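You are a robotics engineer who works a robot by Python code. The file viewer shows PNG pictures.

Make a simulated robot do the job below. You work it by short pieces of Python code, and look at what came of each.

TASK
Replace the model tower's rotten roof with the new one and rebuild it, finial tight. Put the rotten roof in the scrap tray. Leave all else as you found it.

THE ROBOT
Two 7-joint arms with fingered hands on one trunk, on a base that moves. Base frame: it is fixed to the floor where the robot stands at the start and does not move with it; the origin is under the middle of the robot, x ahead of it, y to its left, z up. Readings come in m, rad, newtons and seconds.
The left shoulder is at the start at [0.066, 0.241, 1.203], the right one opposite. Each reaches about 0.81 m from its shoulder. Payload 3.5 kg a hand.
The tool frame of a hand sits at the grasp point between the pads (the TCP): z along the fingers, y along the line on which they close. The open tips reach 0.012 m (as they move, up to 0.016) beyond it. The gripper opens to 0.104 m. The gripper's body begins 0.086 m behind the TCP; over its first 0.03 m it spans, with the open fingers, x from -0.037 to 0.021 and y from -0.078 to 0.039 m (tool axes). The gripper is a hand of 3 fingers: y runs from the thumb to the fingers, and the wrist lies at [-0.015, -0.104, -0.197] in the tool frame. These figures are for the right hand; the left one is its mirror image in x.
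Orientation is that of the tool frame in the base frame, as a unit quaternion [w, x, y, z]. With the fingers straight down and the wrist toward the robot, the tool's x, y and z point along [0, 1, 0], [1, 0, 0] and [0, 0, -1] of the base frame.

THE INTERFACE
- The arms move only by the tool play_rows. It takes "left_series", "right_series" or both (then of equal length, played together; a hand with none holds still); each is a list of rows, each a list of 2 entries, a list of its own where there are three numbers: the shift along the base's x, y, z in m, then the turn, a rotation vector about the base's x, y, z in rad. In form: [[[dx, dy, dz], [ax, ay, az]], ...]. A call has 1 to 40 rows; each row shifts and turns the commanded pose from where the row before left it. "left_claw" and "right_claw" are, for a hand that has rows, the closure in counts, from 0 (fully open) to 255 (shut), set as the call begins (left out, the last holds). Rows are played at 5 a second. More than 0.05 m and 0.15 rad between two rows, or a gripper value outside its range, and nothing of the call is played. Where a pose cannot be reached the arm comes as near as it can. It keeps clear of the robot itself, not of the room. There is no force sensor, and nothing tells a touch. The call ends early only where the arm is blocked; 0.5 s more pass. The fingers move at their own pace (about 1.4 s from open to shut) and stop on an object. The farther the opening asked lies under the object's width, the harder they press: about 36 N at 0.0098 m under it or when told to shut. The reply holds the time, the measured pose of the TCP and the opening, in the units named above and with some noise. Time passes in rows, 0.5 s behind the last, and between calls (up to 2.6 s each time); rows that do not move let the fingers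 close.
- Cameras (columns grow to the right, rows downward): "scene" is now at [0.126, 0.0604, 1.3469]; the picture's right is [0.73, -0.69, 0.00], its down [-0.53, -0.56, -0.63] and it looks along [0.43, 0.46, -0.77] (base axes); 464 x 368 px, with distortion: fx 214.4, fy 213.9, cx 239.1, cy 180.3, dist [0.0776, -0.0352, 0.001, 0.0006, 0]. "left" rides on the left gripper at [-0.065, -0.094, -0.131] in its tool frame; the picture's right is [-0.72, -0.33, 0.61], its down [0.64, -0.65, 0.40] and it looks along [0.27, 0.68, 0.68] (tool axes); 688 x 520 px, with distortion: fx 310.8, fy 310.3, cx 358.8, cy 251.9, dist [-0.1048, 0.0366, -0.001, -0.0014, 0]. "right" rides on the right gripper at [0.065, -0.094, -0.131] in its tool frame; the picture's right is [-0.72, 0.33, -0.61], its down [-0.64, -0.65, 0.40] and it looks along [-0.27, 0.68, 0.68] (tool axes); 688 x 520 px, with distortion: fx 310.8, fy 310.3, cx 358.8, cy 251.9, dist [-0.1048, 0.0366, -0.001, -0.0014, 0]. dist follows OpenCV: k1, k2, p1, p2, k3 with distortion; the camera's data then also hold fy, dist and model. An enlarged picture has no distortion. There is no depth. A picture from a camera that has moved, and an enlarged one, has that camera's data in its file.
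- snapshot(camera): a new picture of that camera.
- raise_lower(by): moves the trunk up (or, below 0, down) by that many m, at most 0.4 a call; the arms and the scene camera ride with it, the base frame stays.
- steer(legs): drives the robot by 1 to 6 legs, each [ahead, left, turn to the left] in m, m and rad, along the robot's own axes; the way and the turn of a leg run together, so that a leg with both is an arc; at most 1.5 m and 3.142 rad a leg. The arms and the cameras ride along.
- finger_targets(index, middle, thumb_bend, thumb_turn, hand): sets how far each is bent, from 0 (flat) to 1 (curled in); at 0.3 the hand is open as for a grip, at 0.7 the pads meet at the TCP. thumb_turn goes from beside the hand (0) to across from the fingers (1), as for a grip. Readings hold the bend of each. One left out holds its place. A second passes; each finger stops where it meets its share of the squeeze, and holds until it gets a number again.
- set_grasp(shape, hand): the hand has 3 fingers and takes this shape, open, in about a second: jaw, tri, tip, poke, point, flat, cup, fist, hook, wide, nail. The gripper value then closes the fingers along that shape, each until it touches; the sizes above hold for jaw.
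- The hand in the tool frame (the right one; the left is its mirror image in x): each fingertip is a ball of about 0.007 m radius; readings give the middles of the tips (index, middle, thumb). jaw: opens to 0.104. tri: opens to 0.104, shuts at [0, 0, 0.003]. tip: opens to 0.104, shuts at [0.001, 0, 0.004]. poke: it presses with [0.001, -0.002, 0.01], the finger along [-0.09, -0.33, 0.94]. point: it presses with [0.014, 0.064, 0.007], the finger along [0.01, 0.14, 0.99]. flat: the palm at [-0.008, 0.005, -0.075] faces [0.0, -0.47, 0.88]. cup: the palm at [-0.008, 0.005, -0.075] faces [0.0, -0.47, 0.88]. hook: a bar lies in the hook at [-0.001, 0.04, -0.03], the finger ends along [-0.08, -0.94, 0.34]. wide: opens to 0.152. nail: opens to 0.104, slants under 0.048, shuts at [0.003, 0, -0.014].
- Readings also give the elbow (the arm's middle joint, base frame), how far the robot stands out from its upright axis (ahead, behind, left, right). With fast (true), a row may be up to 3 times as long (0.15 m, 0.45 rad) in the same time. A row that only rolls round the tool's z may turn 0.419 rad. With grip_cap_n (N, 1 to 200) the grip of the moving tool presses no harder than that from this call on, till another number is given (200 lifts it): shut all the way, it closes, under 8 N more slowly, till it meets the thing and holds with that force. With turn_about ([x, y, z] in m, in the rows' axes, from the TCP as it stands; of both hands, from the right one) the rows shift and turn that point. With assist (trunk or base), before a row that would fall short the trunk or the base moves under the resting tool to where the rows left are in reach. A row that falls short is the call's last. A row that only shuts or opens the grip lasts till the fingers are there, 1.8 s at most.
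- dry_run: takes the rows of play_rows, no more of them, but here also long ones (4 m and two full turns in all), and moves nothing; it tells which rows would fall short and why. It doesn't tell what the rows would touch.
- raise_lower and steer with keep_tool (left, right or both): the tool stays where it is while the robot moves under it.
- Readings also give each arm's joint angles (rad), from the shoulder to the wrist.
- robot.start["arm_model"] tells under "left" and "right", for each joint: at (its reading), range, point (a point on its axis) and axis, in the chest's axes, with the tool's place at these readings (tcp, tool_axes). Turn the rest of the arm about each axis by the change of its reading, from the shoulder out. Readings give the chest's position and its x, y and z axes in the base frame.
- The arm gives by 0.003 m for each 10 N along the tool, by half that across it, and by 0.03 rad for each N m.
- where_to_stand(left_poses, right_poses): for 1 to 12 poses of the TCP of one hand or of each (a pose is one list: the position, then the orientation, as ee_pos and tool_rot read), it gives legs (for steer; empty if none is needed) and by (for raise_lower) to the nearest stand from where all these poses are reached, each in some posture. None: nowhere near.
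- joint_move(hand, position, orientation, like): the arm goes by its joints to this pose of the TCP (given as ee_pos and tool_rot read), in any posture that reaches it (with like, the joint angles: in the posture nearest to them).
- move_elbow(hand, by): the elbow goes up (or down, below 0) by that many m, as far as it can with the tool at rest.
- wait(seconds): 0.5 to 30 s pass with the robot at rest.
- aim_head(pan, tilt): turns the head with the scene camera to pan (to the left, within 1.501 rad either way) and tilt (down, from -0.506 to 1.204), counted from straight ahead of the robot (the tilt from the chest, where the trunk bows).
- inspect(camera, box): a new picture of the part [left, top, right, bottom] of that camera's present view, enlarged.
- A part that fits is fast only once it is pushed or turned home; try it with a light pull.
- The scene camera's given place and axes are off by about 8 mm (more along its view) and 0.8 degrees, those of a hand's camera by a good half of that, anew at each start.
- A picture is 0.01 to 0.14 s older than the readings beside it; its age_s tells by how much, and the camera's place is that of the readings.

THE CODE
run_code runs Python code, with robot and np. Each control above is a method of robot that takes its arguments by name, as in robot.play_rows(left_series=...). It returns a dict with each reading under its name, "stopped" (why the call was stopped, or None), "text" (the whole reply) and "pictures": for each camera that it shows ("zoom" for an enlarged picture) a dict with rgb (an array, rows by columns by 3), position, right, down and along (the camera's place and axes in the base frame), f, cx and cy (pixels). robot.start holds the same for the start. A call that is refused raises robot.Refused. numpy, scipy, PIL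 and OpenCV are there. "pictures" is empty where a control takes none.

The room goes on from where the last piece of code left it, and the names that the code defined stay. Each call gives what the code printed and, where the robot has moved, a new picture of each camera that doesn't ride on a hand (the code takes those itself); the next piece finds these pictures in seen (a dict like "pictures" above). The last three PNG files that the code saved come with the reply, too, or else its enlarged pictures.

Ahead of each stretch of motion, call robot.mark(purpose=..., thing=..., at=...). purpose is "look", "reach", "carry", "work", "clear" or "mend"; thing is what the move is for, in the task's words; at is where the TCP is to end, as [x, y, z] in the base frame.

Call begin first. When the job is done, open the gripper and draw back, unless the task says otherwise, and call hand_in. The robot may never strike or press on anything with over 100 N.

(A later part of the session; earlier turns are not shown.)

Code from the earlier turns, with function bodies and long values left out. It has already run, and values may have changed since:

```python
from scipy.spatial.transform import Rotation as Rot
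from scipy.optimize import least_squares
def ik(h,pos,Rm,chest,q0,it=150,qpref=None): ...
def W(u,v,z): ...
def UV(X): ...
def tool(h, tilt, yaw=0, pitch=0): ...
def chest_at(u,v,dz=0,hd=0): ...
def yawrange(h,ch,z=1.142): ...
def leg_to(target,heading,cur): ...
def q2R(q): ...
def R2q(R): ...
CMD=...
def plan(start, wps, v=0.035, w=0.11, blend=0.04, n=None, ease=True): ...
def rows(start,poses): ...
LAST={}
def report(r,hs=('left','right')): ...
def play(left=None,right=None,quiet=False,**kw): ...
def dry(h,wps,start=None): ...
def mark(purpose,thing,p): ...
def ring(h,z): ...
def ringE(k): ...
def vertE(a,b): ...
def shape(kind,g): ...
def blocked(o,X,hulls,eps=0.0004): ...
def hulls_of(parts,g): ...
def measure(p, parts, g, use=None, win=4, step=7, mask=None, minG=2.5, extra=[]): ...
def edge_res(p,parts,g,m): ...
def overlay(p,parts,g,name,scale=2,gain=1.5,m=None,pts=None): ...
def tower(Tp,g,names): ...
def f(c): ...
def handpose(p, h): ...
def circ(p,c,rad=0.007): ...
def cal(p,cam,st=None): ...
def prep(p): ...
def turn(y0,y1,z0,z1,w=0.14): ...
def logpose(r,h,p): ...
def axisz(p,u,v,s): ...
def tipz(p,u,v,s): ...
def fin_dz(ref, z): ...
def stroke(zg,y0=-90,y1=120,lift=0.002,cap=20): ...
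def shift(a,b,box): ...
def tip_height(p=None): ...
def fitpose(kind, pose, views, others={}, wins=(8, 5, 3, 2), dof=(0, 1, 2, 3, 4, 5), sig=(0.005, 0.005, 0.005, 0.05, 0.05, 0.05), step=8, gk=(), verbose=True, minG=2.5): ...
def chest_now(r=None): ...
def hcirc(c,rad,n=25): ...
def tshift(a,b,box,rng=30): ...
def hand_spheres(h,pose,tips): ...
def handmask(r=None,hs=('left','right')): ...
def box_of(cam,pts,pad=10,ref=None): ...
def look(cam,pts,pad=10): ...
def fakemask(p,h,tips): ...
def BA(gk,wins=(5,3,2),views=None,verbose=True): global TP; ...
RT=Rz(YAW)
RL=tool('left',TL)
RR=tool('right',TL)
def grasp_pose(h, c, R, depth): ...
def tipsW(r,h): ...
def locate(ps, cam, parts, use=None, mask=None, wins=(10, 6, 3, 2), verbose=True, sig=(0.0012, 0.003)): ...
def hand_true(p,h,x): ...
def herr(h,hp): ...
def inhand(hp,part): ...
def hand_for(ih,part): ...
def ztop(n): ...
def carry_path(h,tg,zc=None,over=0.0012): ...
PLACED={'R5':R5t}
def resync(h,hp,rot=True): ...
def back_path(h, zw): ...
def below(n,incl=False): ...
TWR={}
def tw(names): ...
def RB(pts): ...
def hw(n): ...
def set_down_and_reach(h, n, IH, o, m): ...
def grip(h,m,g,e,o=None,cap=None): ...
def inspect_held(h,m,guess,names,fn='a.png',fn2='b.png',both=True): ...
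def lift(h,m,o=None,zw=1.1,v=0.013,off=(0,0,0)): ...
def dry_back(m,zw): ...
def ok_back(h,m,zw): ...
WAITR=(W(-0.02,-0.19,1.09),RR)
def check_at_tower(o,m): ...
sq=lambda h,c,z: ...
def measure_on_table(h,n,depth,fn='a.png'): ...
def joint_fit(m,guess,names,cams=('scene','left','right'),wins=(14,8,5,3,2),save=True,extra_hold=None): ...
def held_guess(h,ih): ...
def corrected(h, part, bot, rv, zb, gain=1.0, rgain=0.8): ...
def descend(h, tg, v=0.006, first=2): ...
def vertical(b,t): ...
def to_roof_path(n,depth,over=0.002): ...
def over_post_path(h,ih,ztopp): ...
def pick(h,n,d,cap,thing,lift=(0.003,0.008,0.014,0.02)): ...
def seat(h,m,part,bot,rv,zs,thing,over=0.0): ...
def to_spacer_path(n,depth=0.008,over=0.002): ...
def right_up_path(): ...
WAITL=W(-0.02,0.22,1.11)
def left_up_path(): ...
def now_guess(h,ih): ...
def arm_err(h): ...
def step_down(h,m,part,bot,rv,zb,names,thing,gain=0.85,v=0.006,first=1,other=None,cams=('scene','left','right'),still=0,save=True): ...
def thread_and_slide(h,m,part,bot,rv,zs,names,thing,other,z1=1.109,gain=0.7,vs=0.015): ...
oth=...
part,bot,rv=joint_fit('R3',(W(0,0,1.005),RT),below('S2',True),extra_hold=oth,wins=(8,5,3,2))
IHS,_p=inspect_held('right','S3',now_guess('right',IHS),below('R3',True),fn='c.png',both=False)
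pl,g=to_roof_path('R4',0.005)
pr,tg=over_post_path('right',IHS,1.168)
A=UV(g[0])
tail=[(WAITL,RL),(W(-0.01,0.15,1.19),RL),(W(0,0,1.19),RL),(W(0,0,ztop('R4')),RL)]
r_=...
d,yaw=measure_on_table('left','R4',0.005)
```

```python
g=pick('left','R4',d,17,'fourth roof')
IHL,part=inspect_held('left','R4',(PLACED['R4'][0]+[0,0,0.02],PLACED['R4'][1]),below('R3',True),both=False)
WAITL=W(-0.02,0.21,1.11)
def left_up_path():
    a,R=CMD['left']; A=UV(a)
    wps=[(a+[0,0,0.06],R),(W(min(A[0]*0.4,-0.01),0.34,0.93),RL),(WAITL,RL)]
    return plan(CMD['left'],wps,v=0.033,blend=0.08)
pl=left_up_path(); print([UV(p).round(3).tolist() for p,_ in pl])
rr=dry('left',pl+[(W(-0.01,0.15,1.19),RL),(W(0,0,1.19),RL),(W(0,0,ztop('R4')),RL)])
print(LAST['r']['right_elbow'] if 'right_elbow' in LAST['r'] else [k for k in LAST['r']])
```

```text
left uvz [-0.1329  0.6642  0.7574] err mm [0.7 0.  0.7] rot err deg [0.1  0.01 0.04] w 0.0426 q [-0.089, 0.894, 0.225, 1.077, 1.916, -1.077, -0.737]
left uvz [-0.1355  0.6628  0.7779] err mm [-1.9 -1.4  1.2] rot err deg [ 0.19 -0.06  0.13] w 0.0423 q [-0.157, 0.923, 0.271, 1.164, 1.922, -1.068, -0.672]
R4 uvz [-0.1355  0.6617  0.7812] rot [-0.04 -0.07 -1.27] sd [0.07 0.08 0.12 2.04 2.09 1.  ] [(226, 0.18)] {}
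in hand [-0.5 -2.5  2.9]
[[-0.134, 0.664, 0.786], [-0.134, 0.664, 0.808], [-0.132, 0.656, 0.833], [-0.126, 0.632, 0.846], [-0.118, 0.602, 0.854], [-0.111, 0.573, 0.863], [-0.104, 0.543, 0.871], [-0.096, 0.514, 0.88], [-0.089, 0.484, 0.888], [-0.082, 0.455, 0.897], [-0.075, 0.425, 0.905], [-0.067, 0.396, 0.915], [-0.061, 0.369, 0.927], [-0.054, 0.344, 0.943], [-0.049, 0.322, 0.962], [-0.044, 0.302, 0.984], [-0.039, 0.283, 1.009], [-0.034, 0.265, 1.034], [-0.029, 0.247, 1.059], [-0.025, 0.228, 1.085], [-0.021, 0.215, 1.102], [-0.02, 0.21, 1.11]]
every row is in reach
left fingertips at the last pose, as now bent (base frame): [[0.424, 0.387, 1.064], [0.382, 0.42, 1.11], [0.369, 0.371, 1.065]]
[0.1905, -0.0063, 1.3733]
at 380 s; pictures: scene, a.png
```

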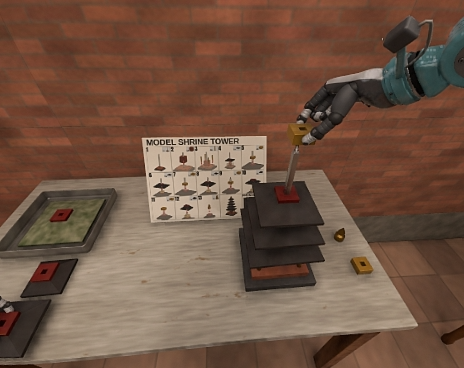

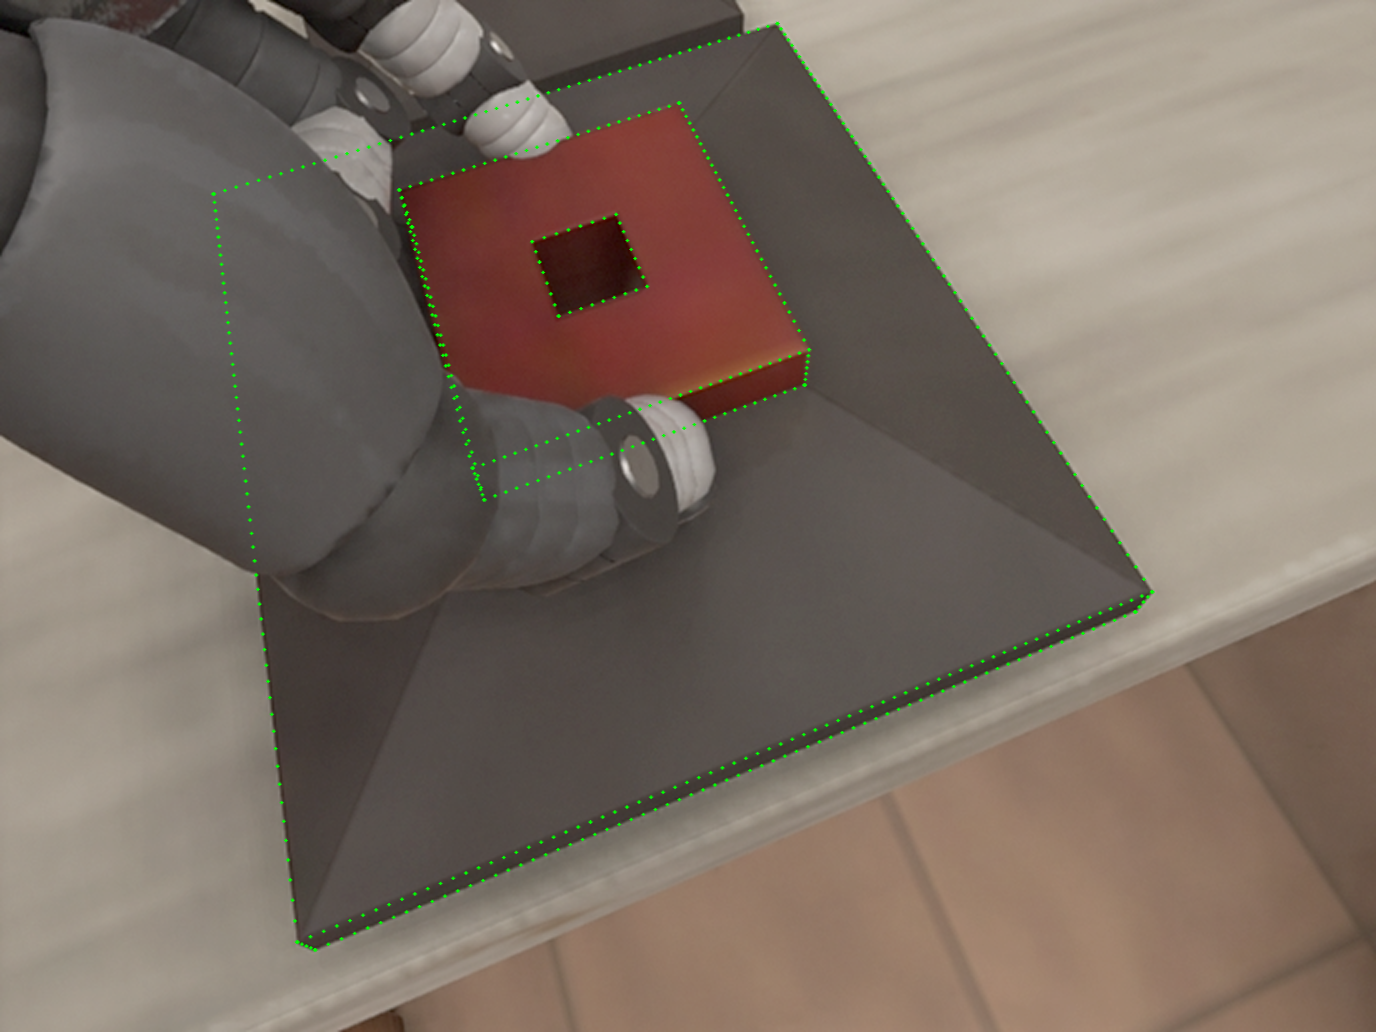

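```python
mark('carry','fourth roof',WAITL)
r=play(left=pl); report(r,['right'])
oth={'R4':now_guess('left',IHL)}
part,bot,rv=joint_fit('S3',now_guess('right',IHS),below('R3',True),extra_hold=oth)
```

```text
left uvz [-0.0201  0.209   1.1094] err mm [-0.1 -1.  -0.6] rot err deg [0.22 0.09 0.08] w 0.0423 q [1.065, 0.463, -0.579, 2.182, 0.873, -1.663, 1.307]
right uvz [ 0.0004 -0.004   1.1643] err mm [ 0.6 -1.5  1.2] rot err deg [-0.   -0.08 -0.13] w 0.0361 q [-0.374, 2.26, 0.616, 2.054, 1.887, -0.459, 1.18]
S3 top [-0.0012 -0.0024  1.1703] hole bottom [-0.0015 -0.0021  1.1486] rot [ 0.8   0.89 -1.01] sd [0.09 0.08 0.1  2.01 1.67 1.86]
  fit [('scene', 138, 0.34), ('scene', 416, 0.31), ('left', 142, 0.43), ('left', 433, 0.38), ('right', 150, 0.19), ('right', 372, 0.34)] {'scene': [-0.2, 0.3, 0.1], 'left': [1.3, -0.7, 1.2], 'right': [-0.3, 0.9, -0.8]}
at 385 s; pictures: scene, a.png, b.png, c.png
```

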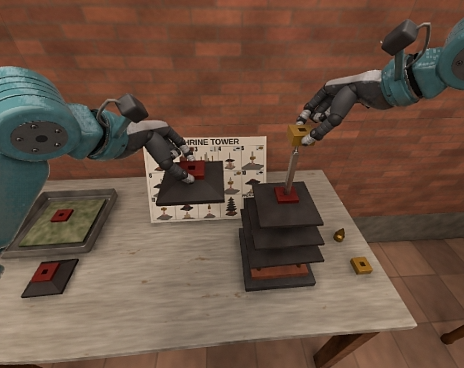

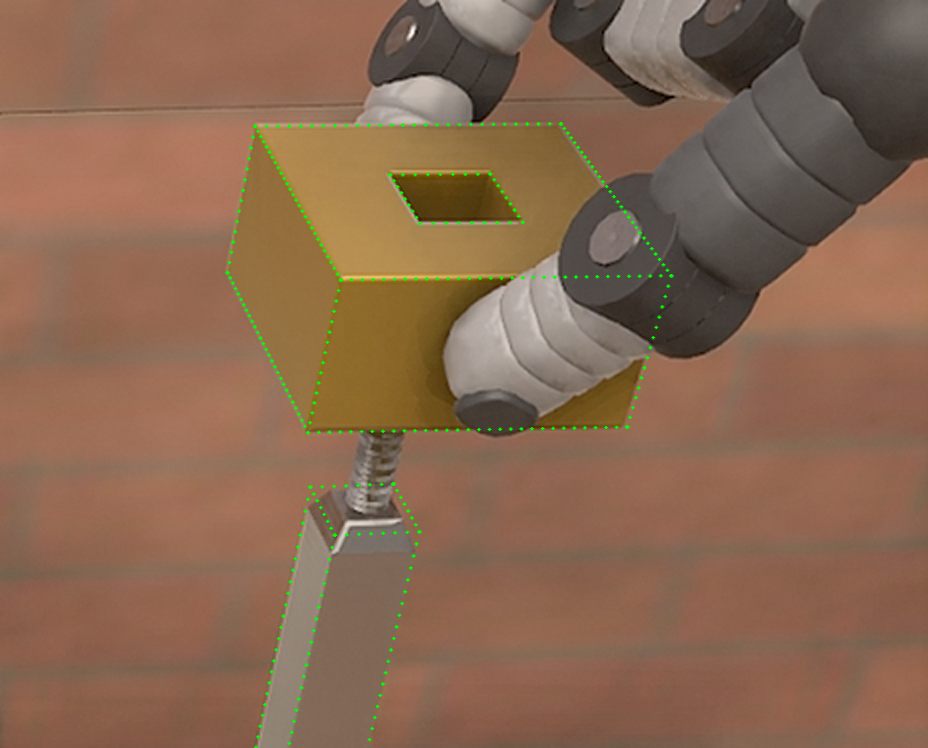

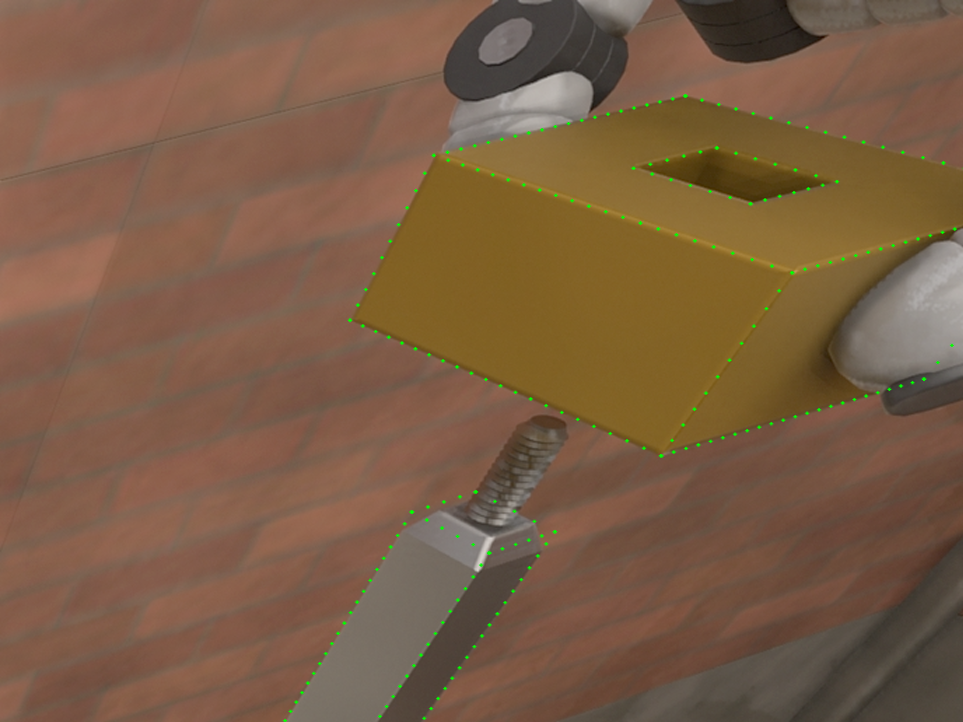

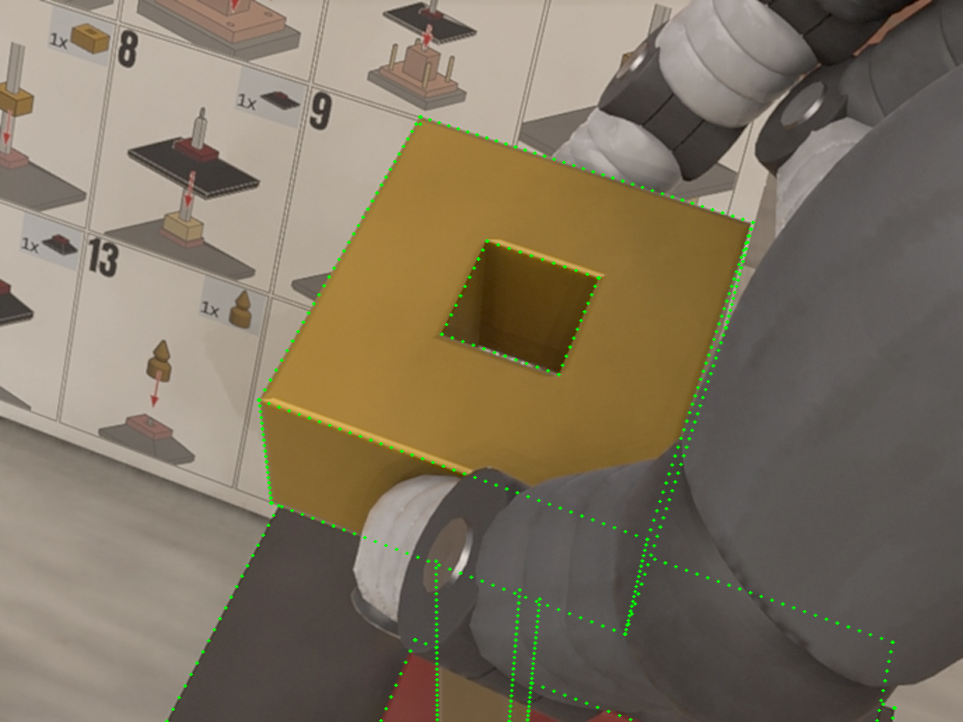

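```python
part,bot,rv=step_down('right','S3',part,bot,rv,1.127,below('R3',True),'third spacer',gain=0.65,other=oth)
if np.abs(bot[:2]).max()<0.002 and abs(bot[2]-1.127)<0.002:
    part,bot,rv=thread_and_slide('right','S3',part,bot,rv,1.0046,below('R3',True),'third spacer',oth)
```

```text
right uvz [-0.0003 -0.0002  1.1429] err mm [-0.9  0.8  1.4] rot err deg [ 0.13 -0.14 -0.18] w 0.0361 q [-0.387, 2.295, 0.555, 2.084, 1.773, -0.367, 1.267]
S3 top [-0.0002  0.001   1.148 ] hole bottom [0.0001 0.0011 1.1263] rot [ 0.14 -0.94  1.14] sd [0.08 0.07 0.1  1.54 1.68 1.58]
  fit [('scene', 138, 0.41), ('scene', 400, 0.31), ('left', 158, 0.5), ('left', 436, 0.35), ('right', 154, 0.34), ('right', 348, 0.35)] {'scene': [-0.2, 0.4, 0.4], 'left': [0.4, 0.6, 0.9], 'right': [-0.5, 1.1, -0.2]}
right uvz [ 0.0004 -0.0026  1.1255] err mm [-0.3 -0.9  1.4] rot err deg [-0.22 -0.15 -0.26] w 0.0362 q [-0.396, 2.323, 0.506, 2.1, 1.695, -0.323, 1.353]
S3 top [-0.0003 -0.0004  1.1313] hole bottom [-0.0007 -0.0003  1.1096] rot [ 0.08  1.11 -0.74] sd [0.08 0.07 0.1  2.03 1.6  1.6 ]
  fit [('scene', 139, 0.46), ('scene', 400, 0.32), ('left', 164, 0.78), ('left', 433, 0.34), ('right', 158, 0.14), ('right', 359, 0.31)] {'scene': [-0.2, 0.3, 0.1], 'left': [0.3, 0.8, 1.1], 'right': [-0.2, 0.7, 0.2]}
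right uvz [ 0.0005 -0.0004  1.0256] err mm [-0.3  1.1  1.9] rot err deg [ 0.25 -0.36 -0.31] w 0.0362 q [-0.803, 2.185, 0.686, 2.14, 0.904, -0.37, 1.868]
S3 top [-0.0004  0.0007  1.0315] hole bottom [-0.0006  0.0006  1.0098] rot [-0.22  0.34 -0.2 ] sd [0.04 0.03 0.06 2.03 1.82 1.44]
  fit [('scene', 244, 0.63), ('scene', 405, 0.36), ('left', 274, 0.37), ('left', 423, 0.33), ('right', 193, 0.26), ('right', 318, 0.16)] {'scene': [-0.2, 0.3, 0.2], 'left': [1.2, 0.3, 1.2], 'right': [0.9, 1.9, -0.3]}
at 390 s; pictures: scene, a.png, b.png, c.png
```

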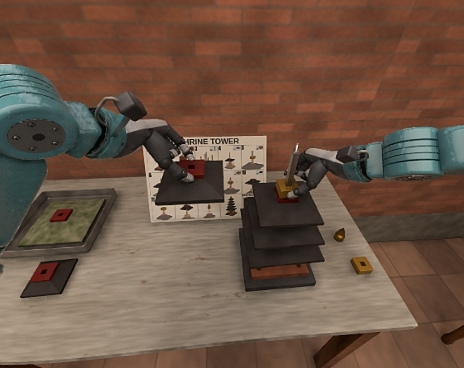

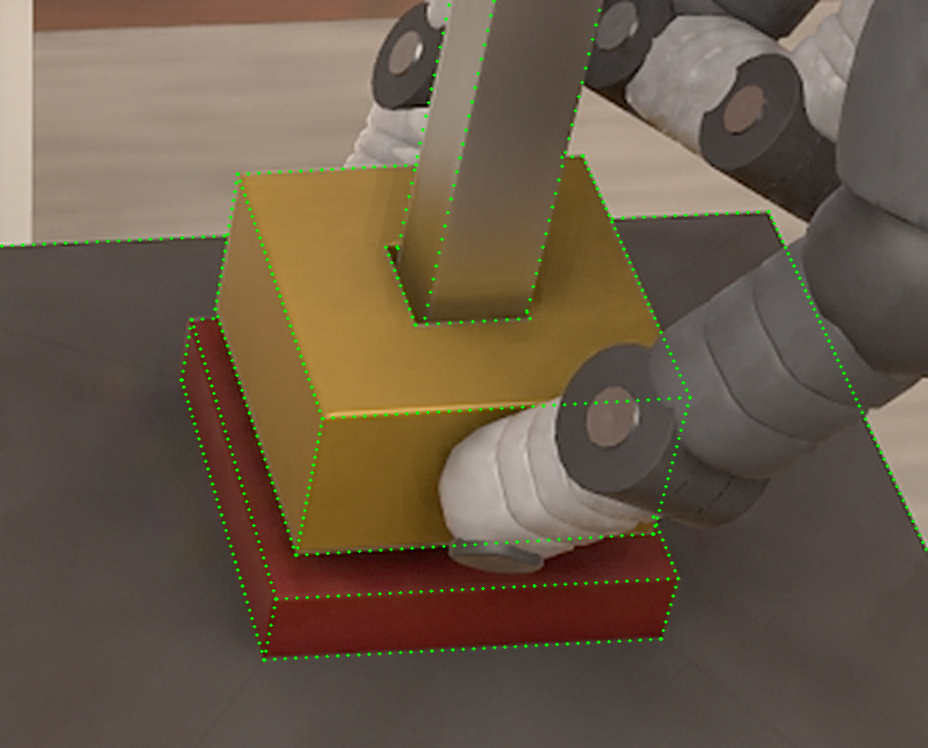

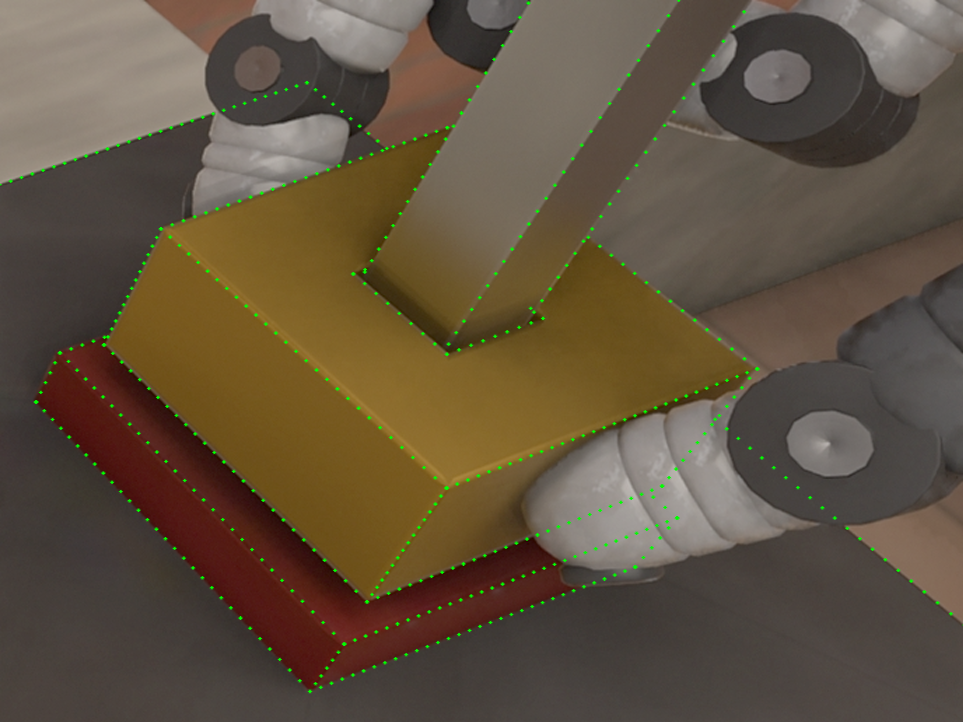

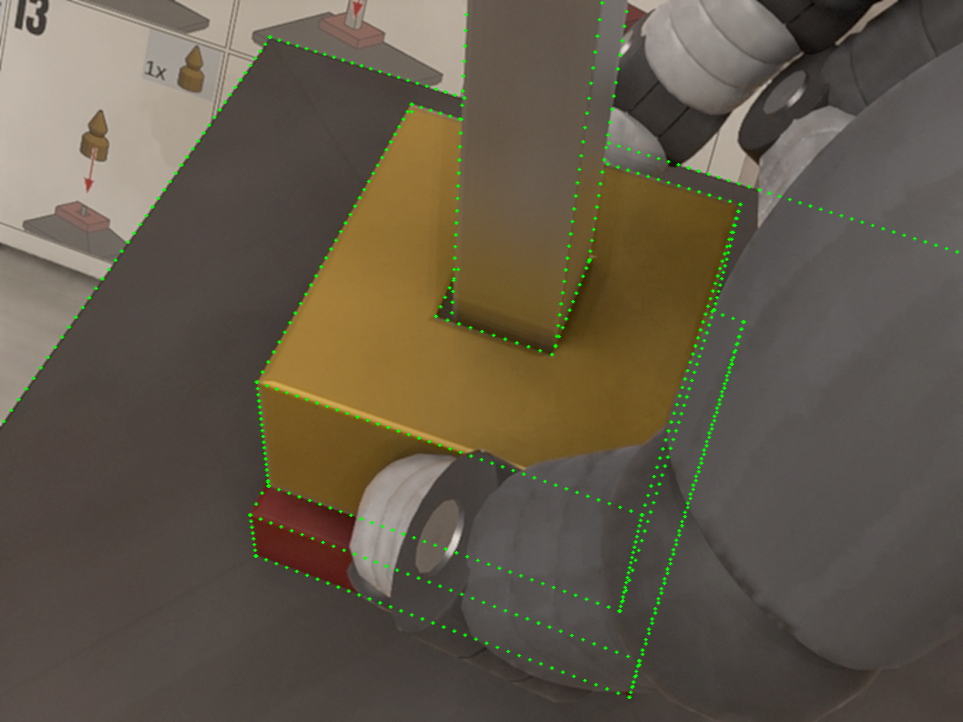

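```python
r=seat('right','S3',part,bot,rv,1.0044,'third spacer',0.0003)
part,bot,rv=joint_fit('S3',(W(0,0,1.0262),RT),below('R3',True),extra_hold=oth,wins=(8,5,3,2)); TWR['S3']=part
pr,g=to_spacer_path('S4'); print([UV(p).round(3).tolist() for p,_ in pr])
rr=dry('right',pr)
rr=dry('right',pr+[(g[0]+[0,0,0.09],RR),WAITR,(W(0,-0.1,1.17),RR),(W(0,0,1.165),RR),(W(0,0,1.08),RR)])
print(r['right_elbow'],r['right_joint angles'], robot.start['arm_model']['right']['range'])
```

```text
right uvz [ 0.0007 -0.0021  1.0191] err mm [-0.2 -0.3  1.1] rot err deg [ 0.15 -0.   -0.45] w 0.0363 q [-0.827, 2.182, 0.695, 2.133, 0.881, -0.368, 1.874]
S3 top [0.0004 0.0006 1.0261] hole bottom [0.0003 0.0006 1.0044] rot [ 0.17  0.24 -0.1 ] sd [0.04 0.03 0.06 2.19 1.65 1.46]
  fit [('scene', 222, 0.42), ('scene', 382, 0.35), ('left', 295, 0.5), ('left', 433, 0.4), ('right', 199, 0.15), ('right', 314, 0.18)] {'scene': [-0.1, 0.3, 0.1], 'left': [0.8, 0.6, 1.3], 'right': [0.4, 1.1, 0.1]}
[[0.001, -0.013, 1.021], [0.001, -0.04, 1.027], [-0.003, -0.077, 1.031], [-0.012, -0.115, 1.027], [-0.02, -0.147, 1.015], [-0.027, -0.17, 0.99], [-0.032, -0.188, 0.955], [-0.037, -0.204, 0.92], [-0.042, -0.221, 0.885], [-0.048, -0.238, 0.85], [-0.052, -0.253, 0.815], [-0.054, -0.259, 0.778], [-0.054, -0.259, 0.75], [-0.054, -0.259, 0.739]]
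right hand would fall short: row 12, 13, 14 (row 12: joint 1 at its end (1 is at the shoulder); short by 0.036 m and 0.0 rad; another posture of the arm reaches the last pose; with assist the robot looks for a place from which the rows are in reach)
right fingertips at the last pose, as now bent (base frame): [[0.457, 0.131, 0.736], [0.43, 0.085, 0.774], [0.389, 0.109, 0.737]]
right hand would fall short: row 12, 13, 14, 15, 18, 19 (row 12: joint 1 at its end (1 is at the shoulder); short by 0.036 m and 0.0 rad; another posture of the arm reaches the last pose; with assist the robot looks for a place from which the rows are in reach)
right fingertips at the last pose, as now bent (base frame): [[0.43, 0.394, 1.078], [0.403, 0.348, 1.116], [0.362, 0.372, 1.078]]
[0.2409, -0.0054, 1.2933] [-0.829, 2.182, 0.696, 2.133, 0.88, -0.37, 1.876] [[-1.15192, 2.96706], [-0.40143, 2.56563], [-2.56563, 2.56563], [0.03491, 2.51327], [-2.86234, 2.86234], [-2.00713, 2.00713], [-3.00197, 3.00197]]
at 393 s; pictures: scene, a.png, b.png, c.png
```

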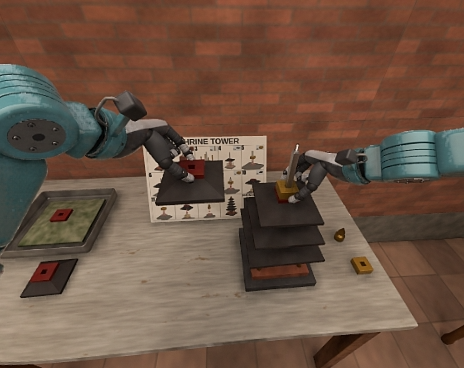

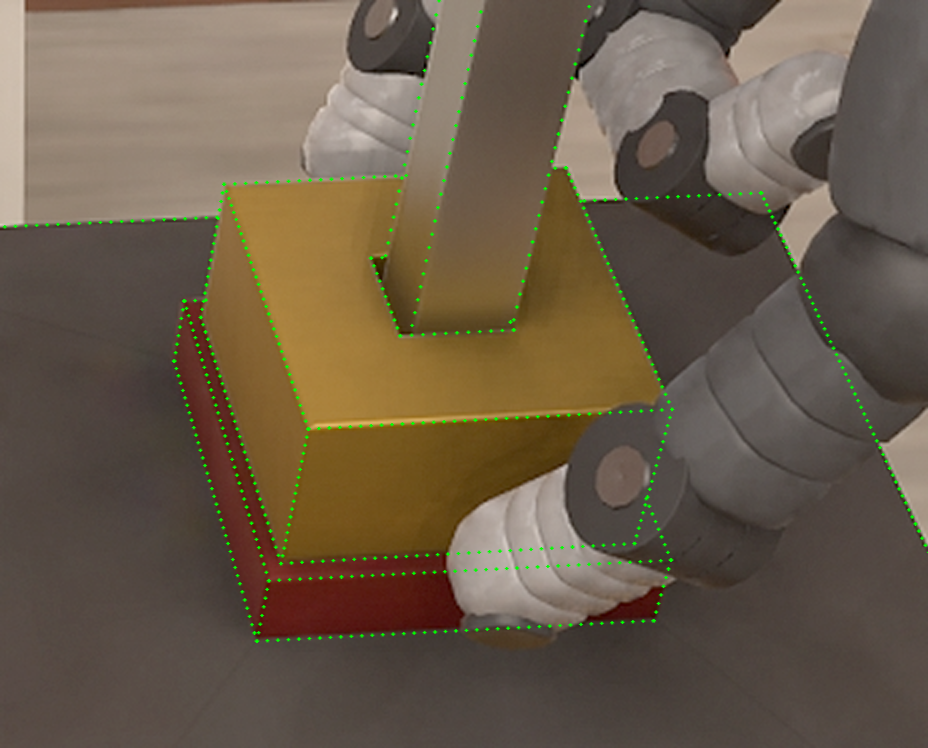

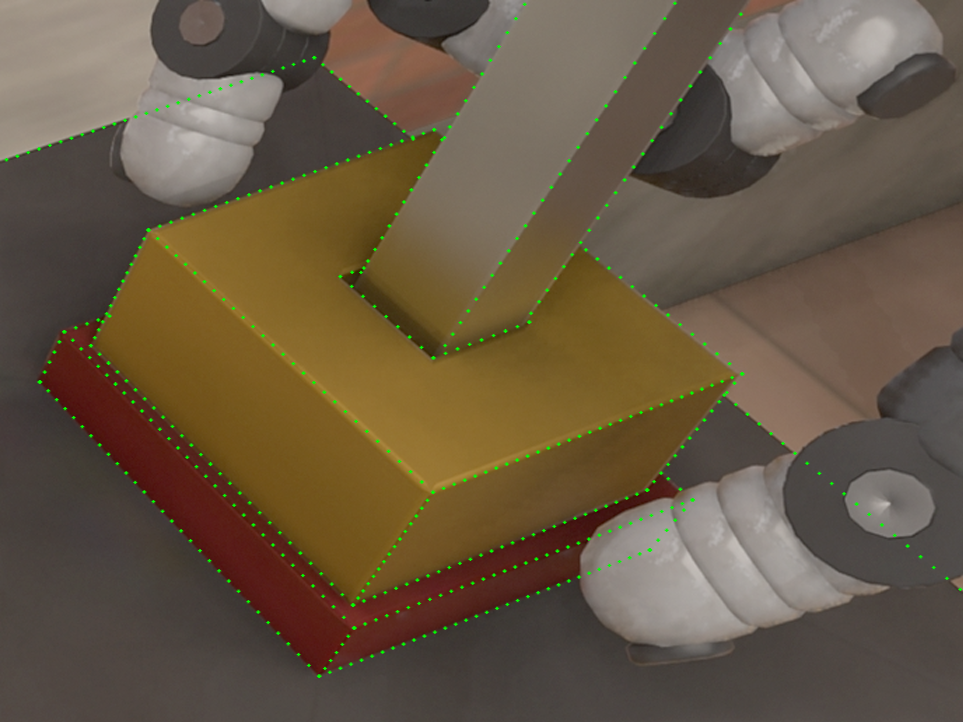

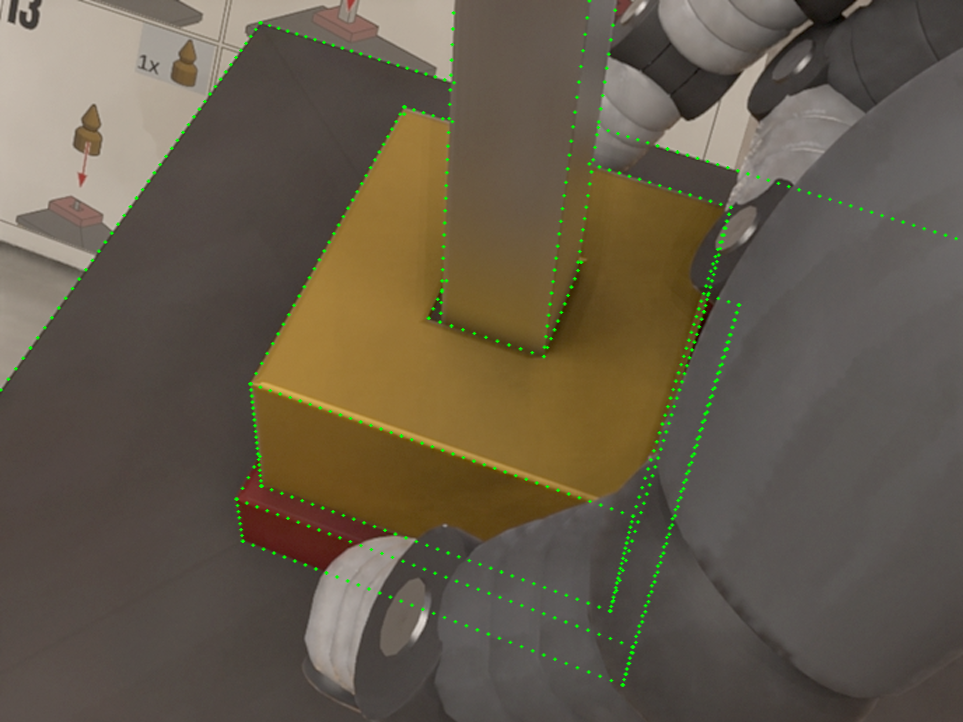

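```python
def fk_chest(h,q):
    M=robot.start['arm_model'][h]; at=np.array(M['at']); pts=np.array(M['point']); ax=np.array(M['axis'])
    R=np.eye(3); t=np.zeros(3); J=[]
    for i in range(7):
        J.append(R@pts[i]+t)
        Ri=Rot.from_rotvec(ax[i]/np.linalg.norm(ax[i])*(q[i]-at[i])).as_matrix(); ti=pts[i]-Ri@pts[i]
        t=R@ti+t; R=R@Ri
    return R@np.array(M['tcp'])+t, R@np.array(M['tool_axes']).T, np.array(J)
r=LAST['r']; print([k for k in r if 'chest' in k], [r[k] for k in r if 'chest' in k])
```

```text
['chest position', 'chest axes'] [[-0.0804, 0.3914, 1.2057], [[0.9448, 0.3016, -0.1284], [-0.3041, 0.9526, 0.0], [0.1223, 0.0391, 0.9917]]]
at 393 s; pictures: none, as the robot has not moved
```

```python
def fk(h,q,r=None):
    r=r or LAST['r']; C=np.array(r['chest axes']).T; o=np.array(r['chest position'])
    p,R,J=fk_chest(h,q); return o+C@p, C@R, o+J@C.T
q0=np.array(r['right_joint angles']); p,R,J=fk('right',q0)
print(UV(p),UV(r['right_ee_pos']),np.degrees(Rot.from_matrix(R@CMD['right'][1].T).magnitude()),J[3],r['right_elbow'])
rng=np.array(robot.start['arm_model']['right']['range'])
def ik(h,pose,qi,w=1e-3):
    def f(q):
        p,R,_=fk(h,q); return np.r_[(p-pose[0])*10,Rot.from_matrix(R@pose[1].T).as_rotvec(),(q-qi)*w]
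    s=least_squares(f,np.clip(qi,rng[:,0]+1e-3,rng[:,1]-1e-3),bounds=(rng[:,0],rng[:,1])); return s.x,np.linalg.norm(s.fun[:6])
def selfmotion(h,q,n,step):
    out=[]; pose=fk(h,q)[:2]; prev=None
    for i in range(n):
        p,R,_=fk(h,q); Jm=[]
        for k in range(7):
            dq=np.zeros(7); dq[k]=1e-5; p2,R2,_=fk(h,q+dq); Jm.append(np.r_[p2-p,Rot.from_matrix(R2@R.T).as_rotvec()]/1e-5)
        nv=np.linalg.svd(np.array(Jm).T)[2][-1]
        if prev is None: nv*=np.sign(nv[0])*np.sign(step)
        else: nv*=np.sign(nv@prev)
        prev=nv; q,e=ik(h,pose,q+nv*abs(step)); out.append(q)
    return out
for P_ in [W(-0.012,-0.13,1.03)]:
    q1,e=ik('right',(P_,RR),q0); print(q1.round(2),e)
    for q in selfmotion('right',q1,16,0.2): print(q.round(2),'elbow',UV(fk('right',q)[2][3]).round(3))
qa,e=ik('right',(g[0]+[0,0,0.10],RR),np.array([0.11,1.0,-0.43,1.55,1.69,-0.47,-0.09])); print(qa.round(2),e)
for t in np.linspace(0,1,9):
    p,R,J=fk('right',q1+(qa-q1)*t); print(round(t,2),UV(p).round(3),np.round(np.degrees(Rot.from_matrix(R@RR.T).magnitude())))
```

```text
[ 0.0015 -0.0027  1.0203] [ 0.0006 -0.0022  1.0191] 0.43519488921759647 [ 0.2423 -0.0063  1.2933] [0.2409, -0.0054, 1.2933]
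[-0.82  1.74  0.81  2.02  1.71 -0.55  0.72] 6.314841012302914e-06
[-0.69  1.76  0.67  2.02  1.74 -0.51  0.71] elbow [-0.361 -0.38   1.238]
[-0.58  1.8   0.52  2.02  1.78 -0.47  0.69] elbow [-0.359 -0.378  1.25 ]
[-0.48  1.85  0.39  2.02  1.84 -0.41  0.66] elbow [-0.356 -0.374  1.265]
[-0.41  1.91  0.28  2.02  1.93 -0.34  0.6 ] elbow [-0.353 -0.369  1.282]
[-0.37  1.97  0.2   2.02  2.06 -0.28  0.51] elbow [-0.348 -0.363  1.297]
[-0.35  2.02  0.14  2.02  2.19 -0.24  0.4 ] elbow [-0.344 -0.357  1.31 ]
[-0.34  2.06  0.1   2.02  2.33 -0.21  0.28] elbow [-0.341 -0.352  1.319]
[-0.33  2.09  0.08  2.02  2.48 -0.18  0.15] elbow [-0.338 -0.348  1.326]
[-0.33  2.12  0.06  2.02  2.63 -0.17  0.02] elbow [-0.336 -0.344  1.332]
[-0.33  2.14  0.04  2.02  2.77 -0.16 -0.12] elbow [-0.334 -0.341  1.337]
[-0.33  2.15  0.03  2.02  2.86 -0.15 -0.2 ] elbow [-0.333 -0.339  1.34 ]
[-0.33  2.15  0.03  2.02  2.86 -0.15 -0.2 ] elbow [-0.333 -0.339  1.34 ]
[-0.33  2.15  0.03  2.02  2.86 -0.15 -0.2 ] elbow [-0.333 -0.339  1.34 ]
[-0.33  2.15  0.03  2.02  2.86 -0.15 -0.2 ] elbow [-0.333 -0.339  1.34 ]
[-0.33  2.15  0.03  2.02  2.86 -0.15 -0.2 ] elbow [-0.333 -0.339  1.34 ]
[-0.33  2.15  0.03  2.02  2.86 -0.15 -0.2 ] elbow [-0.333 -0.339  1.34 ]
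[-0.03  1.18 -0.14  1.54  1.96 -0.68 -0.24] 9.85749321623441e-07
0.0 [-0.012 -0.13   1.03 ] 0.0
0.12 [-0.011 -0.175  1.016] 3.0
0.25 [-0.014 -0.213  0.998] 6.0
0.38 [-0.021 -0.244  0.977] 7.0
0.5 [-0.029 -0.266  0.952] 8.0
0.62 [-0.038 -0.278  0.925] 7.0
0.75 [-0.045 -0.281  0.895] 6.0
0.88 [-0.051 -0.274  0.865] 3.0
1.0 [-0.054 -0.259  0.837] 0.0
at 393 s; pictures: none, as the robot has not moved
```

```python
Pa=g[0]+[0,0,0.07]
qa,e=ik('right',(Pa,RR),np.array([0.3,1.0,-0.6,1.5,1.69,-0.47,-0.09]),w=3e-3); print(qa.round(2),e,UV(fk('right',qa)[2][3]))
for t in np.linspace(0,1,9):
    p,R,J=fk('right',q1+(qa-q1)*t); print(round(t,2),UV(p).round(3),np.round(np.degrees(Rot.from_matrix(R@RR.T).magnitude())))
def R2q(R):
    x,y,z,w=Rot.from_matrix(R).as_quat(); return [float(w),float(x),float(y),float(z)]
A=UV(CMD['right'][0])
p1=plan(CMD['right'],[(W(A[0],A[1]-0.06,A[2]+0.012),RR),(W(-0.012,-0.14,1.03),RR)],v=0.04)
rr=dry('right',p1)
```

```text
[ 0.05  1.15 -0.27  1.46  2.02 -0.64 -0.35] 1.3722276445550177e-05 [-0.4145 -0.3591  1.0705]
0.0 [-0.012 -0.13   1.03 ] 0.0
0.12 [-0.01  -0.179  1.014] 4.0
0.25 [-0.013 -0.222  0.993] 6.0
0.38 [-0.021 -0.255  0.968] 8.0
0.5 [-0.03  -0.278  0.939] 8.0
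0.62 [-0.039 -0.289  0.907] 8.0
0.75 [-0.047 -0.289  0.873] 6.0
0.88 [-0.052 -0.279  0.839] 4.0
1.0 [-0.054 -0.259  0.807] 0.0
every row is in reach
right fingertips at the last pose, as now bent (base frame): [[0.461, 0.257, 1.028], [0.434, 0.211, 1.066], [0.393, 0.236, 1.029]]
at 393 s; pictures: scene
```

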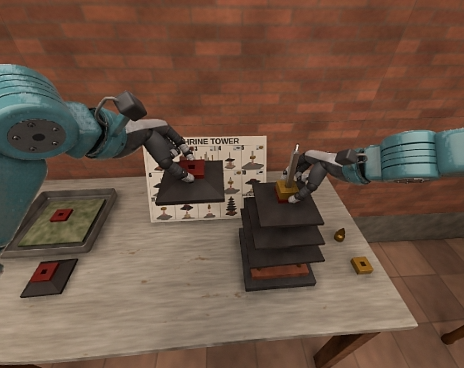

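```python
Pa=g[0]+[0,0,0.085]
mark('clear','third spacer',p1[-1][0]); r=play(right=p1)
mark('reach','fourth spacer',g[0])
r=robot.joint_move(hand='right',position=[float(x) for x in Pa],orientation=R2q(RR),like=[float(x) for x in qa]); LAST['r']=r
CMD['right']=(Pa,RR); report(r,['right']); print(r['text'][:600])
```

```text
right uvz [-0.0112 -0.1391  1.0309] err mm [0.8 0.9 0.9] rot err deg [ 0.18 -0.2  -0.02] w 0.0556 q [-0.339, 2.398, -0.164, 1.991, 1.018, 0.314, 1.763]
right uvz [-0.0551 -0.2584  0.8216] err mm [-0.8  0.5  0. ] rot err deg [ 0.2  -0.23  0.07] w 0.0556 q [0.014, 1.164, -0.206, 1.491, 2.004, -0.663, -0.305]
time: 397.1
left_ee_pos: [0.3147, 0.5757, 1.1095]
left_tool_rot: [0.242, 0.563, 0.77, -0.176]
left_grip_width: 0.0411
left_shape: tip
left_bend: [0.54, 1.0, 0.55, 1.0]
left_fingertips: [[-0.0012, 0.0268, 0.0037], [0.0086, -0.0039, -0.059], [-0.0012, -0.0302, 0.0028]]
left_joint angles: [1.07, 0.463, -0.578, 2.183, 0.876, -1.667, 1.309]
left_elbow: [0.054, 0.815, 1.0573]
right_ee_pos: [0.4228, 0.1193, 0.8216]
right_tool_rot: [-0.243, 0.562, 0.77, 0.18]
right_grip_width: 0.0556
right_shape: tip
right_bend: [0.48, 0.93, 0.49, 1.0]
right_fingertips: [[0.0, 0.0349, 0.0041], [-0.0081, -0.0029, -0.04
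at 397 s; pictures: scene
```

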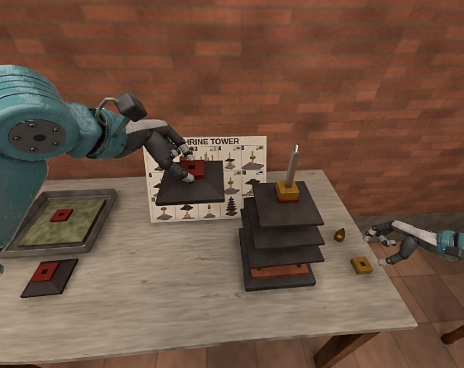

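```python
qs=np.array([-0.339,2.398,-0.164,1.991,1.018,0.314,1.763]); qe=np.array(r['right_joint angles'])
print([UV(fk('right',qs+(qe-qs)*t)[0]).round(3).tolist() for t in np.linspace(0,1,7)])
pr=plan(CMD['right'],[(g[0]+[0,0,0.002],RR)],v=0.03)
r=play(right=pr)
d,yaw=measure_on_table('right','S4',0.008,fn='c.png')
```

```text
[[-0.011, -0.139, 1.032], [0.022, -0.213, 1.03], [0.028, -0.281, 1.007], [0.013, -0.326, 0.964], [-0.012, -0.336, 0.91], [-0.036, -0.311, 0.859], [-0.054, -0.257, 0.822]]
right uvz [-0.0557 -0.2573  0.7386] err mm [-1.4  1.6  0. ] rot err deg [ 0.2  -0.23  0.07] w 0.0556 q [0.136, 0.922, -0.258, 1.206, 1.957, -0.733, -0.539]
S4 uvz [-0.0536 -0.2576  0.741 ] rot [-0.42  0.18  1.11] sd [0.21 0.1  0.34 6.25 3.88 3.78] [(108, 0.28)] {}
shift needed [ 1.73 -2.63 -1.64] yaw 1.11
at 398 s; pictures: scene, c.png
```

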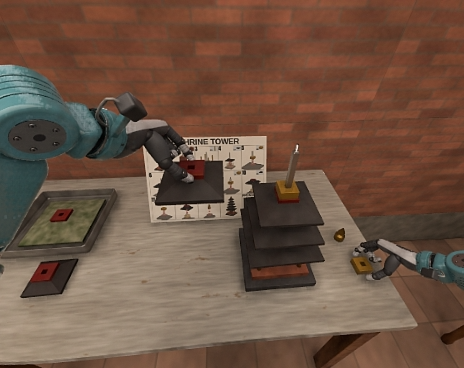

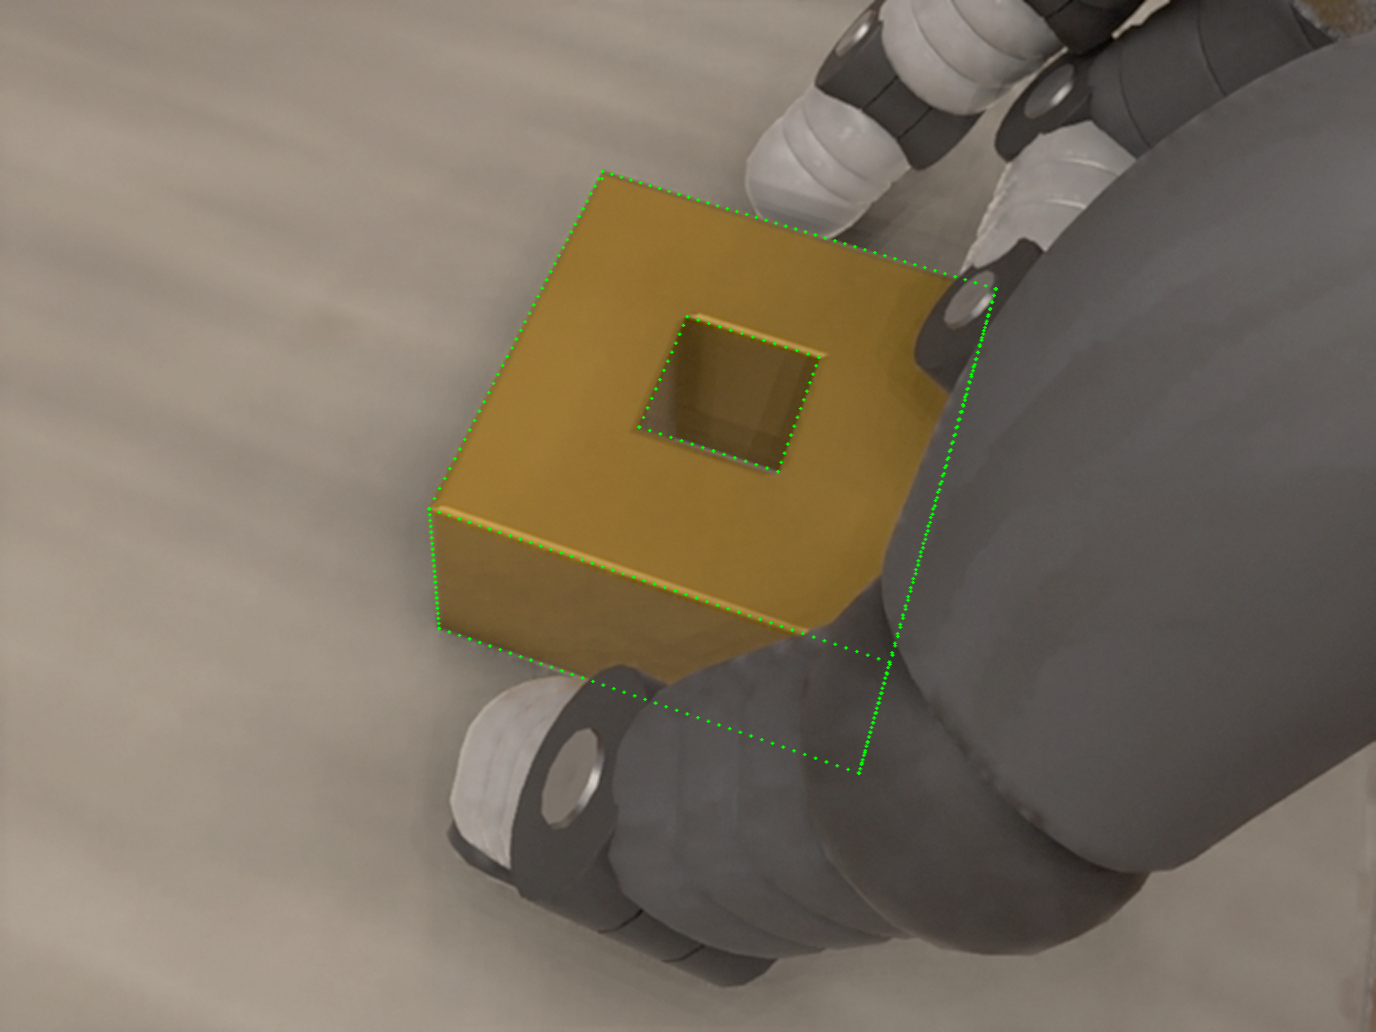

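```python
g=pick('right','S4',d*[0.8,0.8,1],15,'fourth spacer')
IHS,part=inspect_held('right','S4',(np.r_[PLACED['S4'][0][:2],0.7617],PLACED['S4'][1]),below('S3',True),both=False)
IHL,part=inspect_held('left','R4',now_guess('left',IHL),below('S3',True),fn='b.png',both=False)
pl,tg=over_post_path('left',IHL,1.185)
pr=plan(CMD['right'],[(W(-0.04,-0.195,0.86),RR),WAITR],v=0.04,blend=0.06)
print([UV(p).round(3).tolist() for p,_ in pl]); print([UV(p).round(3).tolist() for p,_ in pr]); a=dry('left',pl)
b=dry('right',pr+[(W(0,-0.1,1.17),RR),(W(0,0,1.165),RR),(W(0,0,1.08),RR),(W(0,-0.15,1.09),RR),(W(-0.054,-0.259,0.81),RR),(W(-0.054,-0.259,0.74),RR)])
```

```text
right uvz [-0.0536 -0.2603  0.7369] err mm [-0.7  0.8 -0. ] rot err deg [ 0.14 -0.1  -0.06] w 0.0354 q [0.154, 0.915, -0.258, 1.178, 1.957, -0.747, -0.555]
right uvz [-0.0524 -0.2612  0.7561] err mm [ 0.5 -0.1 -0.8] rot err deg [ 0.05 -0.16 -0.08] w 0.0353 q [0.127, 0.963, -0.25, 1.255, 1.95, -0.733, -0.485]
S4 uvz [-0.0512 -0.2582  0.7594] rot [-1.06  0.21  0.72] sd [0.21 0.12 0.35 7.06 3.92 3.61] [(106, 0.2)] {}
in hand [0.4 3.2 4.5]
R4 uvz [-0.022   0.2078  1.1116] rot [ 0.36  0.34 -0.47] sd [0.06 0.08 0.12 2.12 2.07 0.97] [(224, 0.2)] {}
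in hand [-0.6 -2.6  2.6]
[[-0.019, 0.205, 1.117], [-0.018, 0.194, 1.132], [-0.016, 0.177, 1.154], [-0.013, 0.159, 1.174], [-0.011, 0.138, 1.185], [-0.009, 0.113, 1.188], [-0.006, 0.085, 1.187], [-0.004, 0.058, 1.185], [-0.002, 0.03, 1.184], [-0.0, 0.011, 1.183], [0.001, 0.003, 1.182]]
[[-0.052, -0.255, 0.767], [-0.049, -0.24, 0.79], [-0.045, -0.219, 0.823], [-0.041, -0.204, 0.858], [-0.037, -0.196, 0.895], [-0.034, -0.193, 0.933], [-0.03, -0.193, 0.972], [-0.027, -0.192, 1.012], [-0.023, -0.191, 1.051], [-0.021, -0.19, 1.078], [-0.02, -0.19, 1.09]]
every row is in reach
left fingertips at the last pose, as now bent (base frame): [[0.424, 0.39, 1.181], [0.381, 0.423, 1.226], [0.37, 0.373, 1.181]]
every row is in reach
right fingertips at the last pose, as now bent (base frame): [[0.446, 0.128, 0.736], [0.434, 0.08, 0.783], [0.398, 0.112, 0.738]]
at 402 s; pictures: scene, a.png, b.png
```

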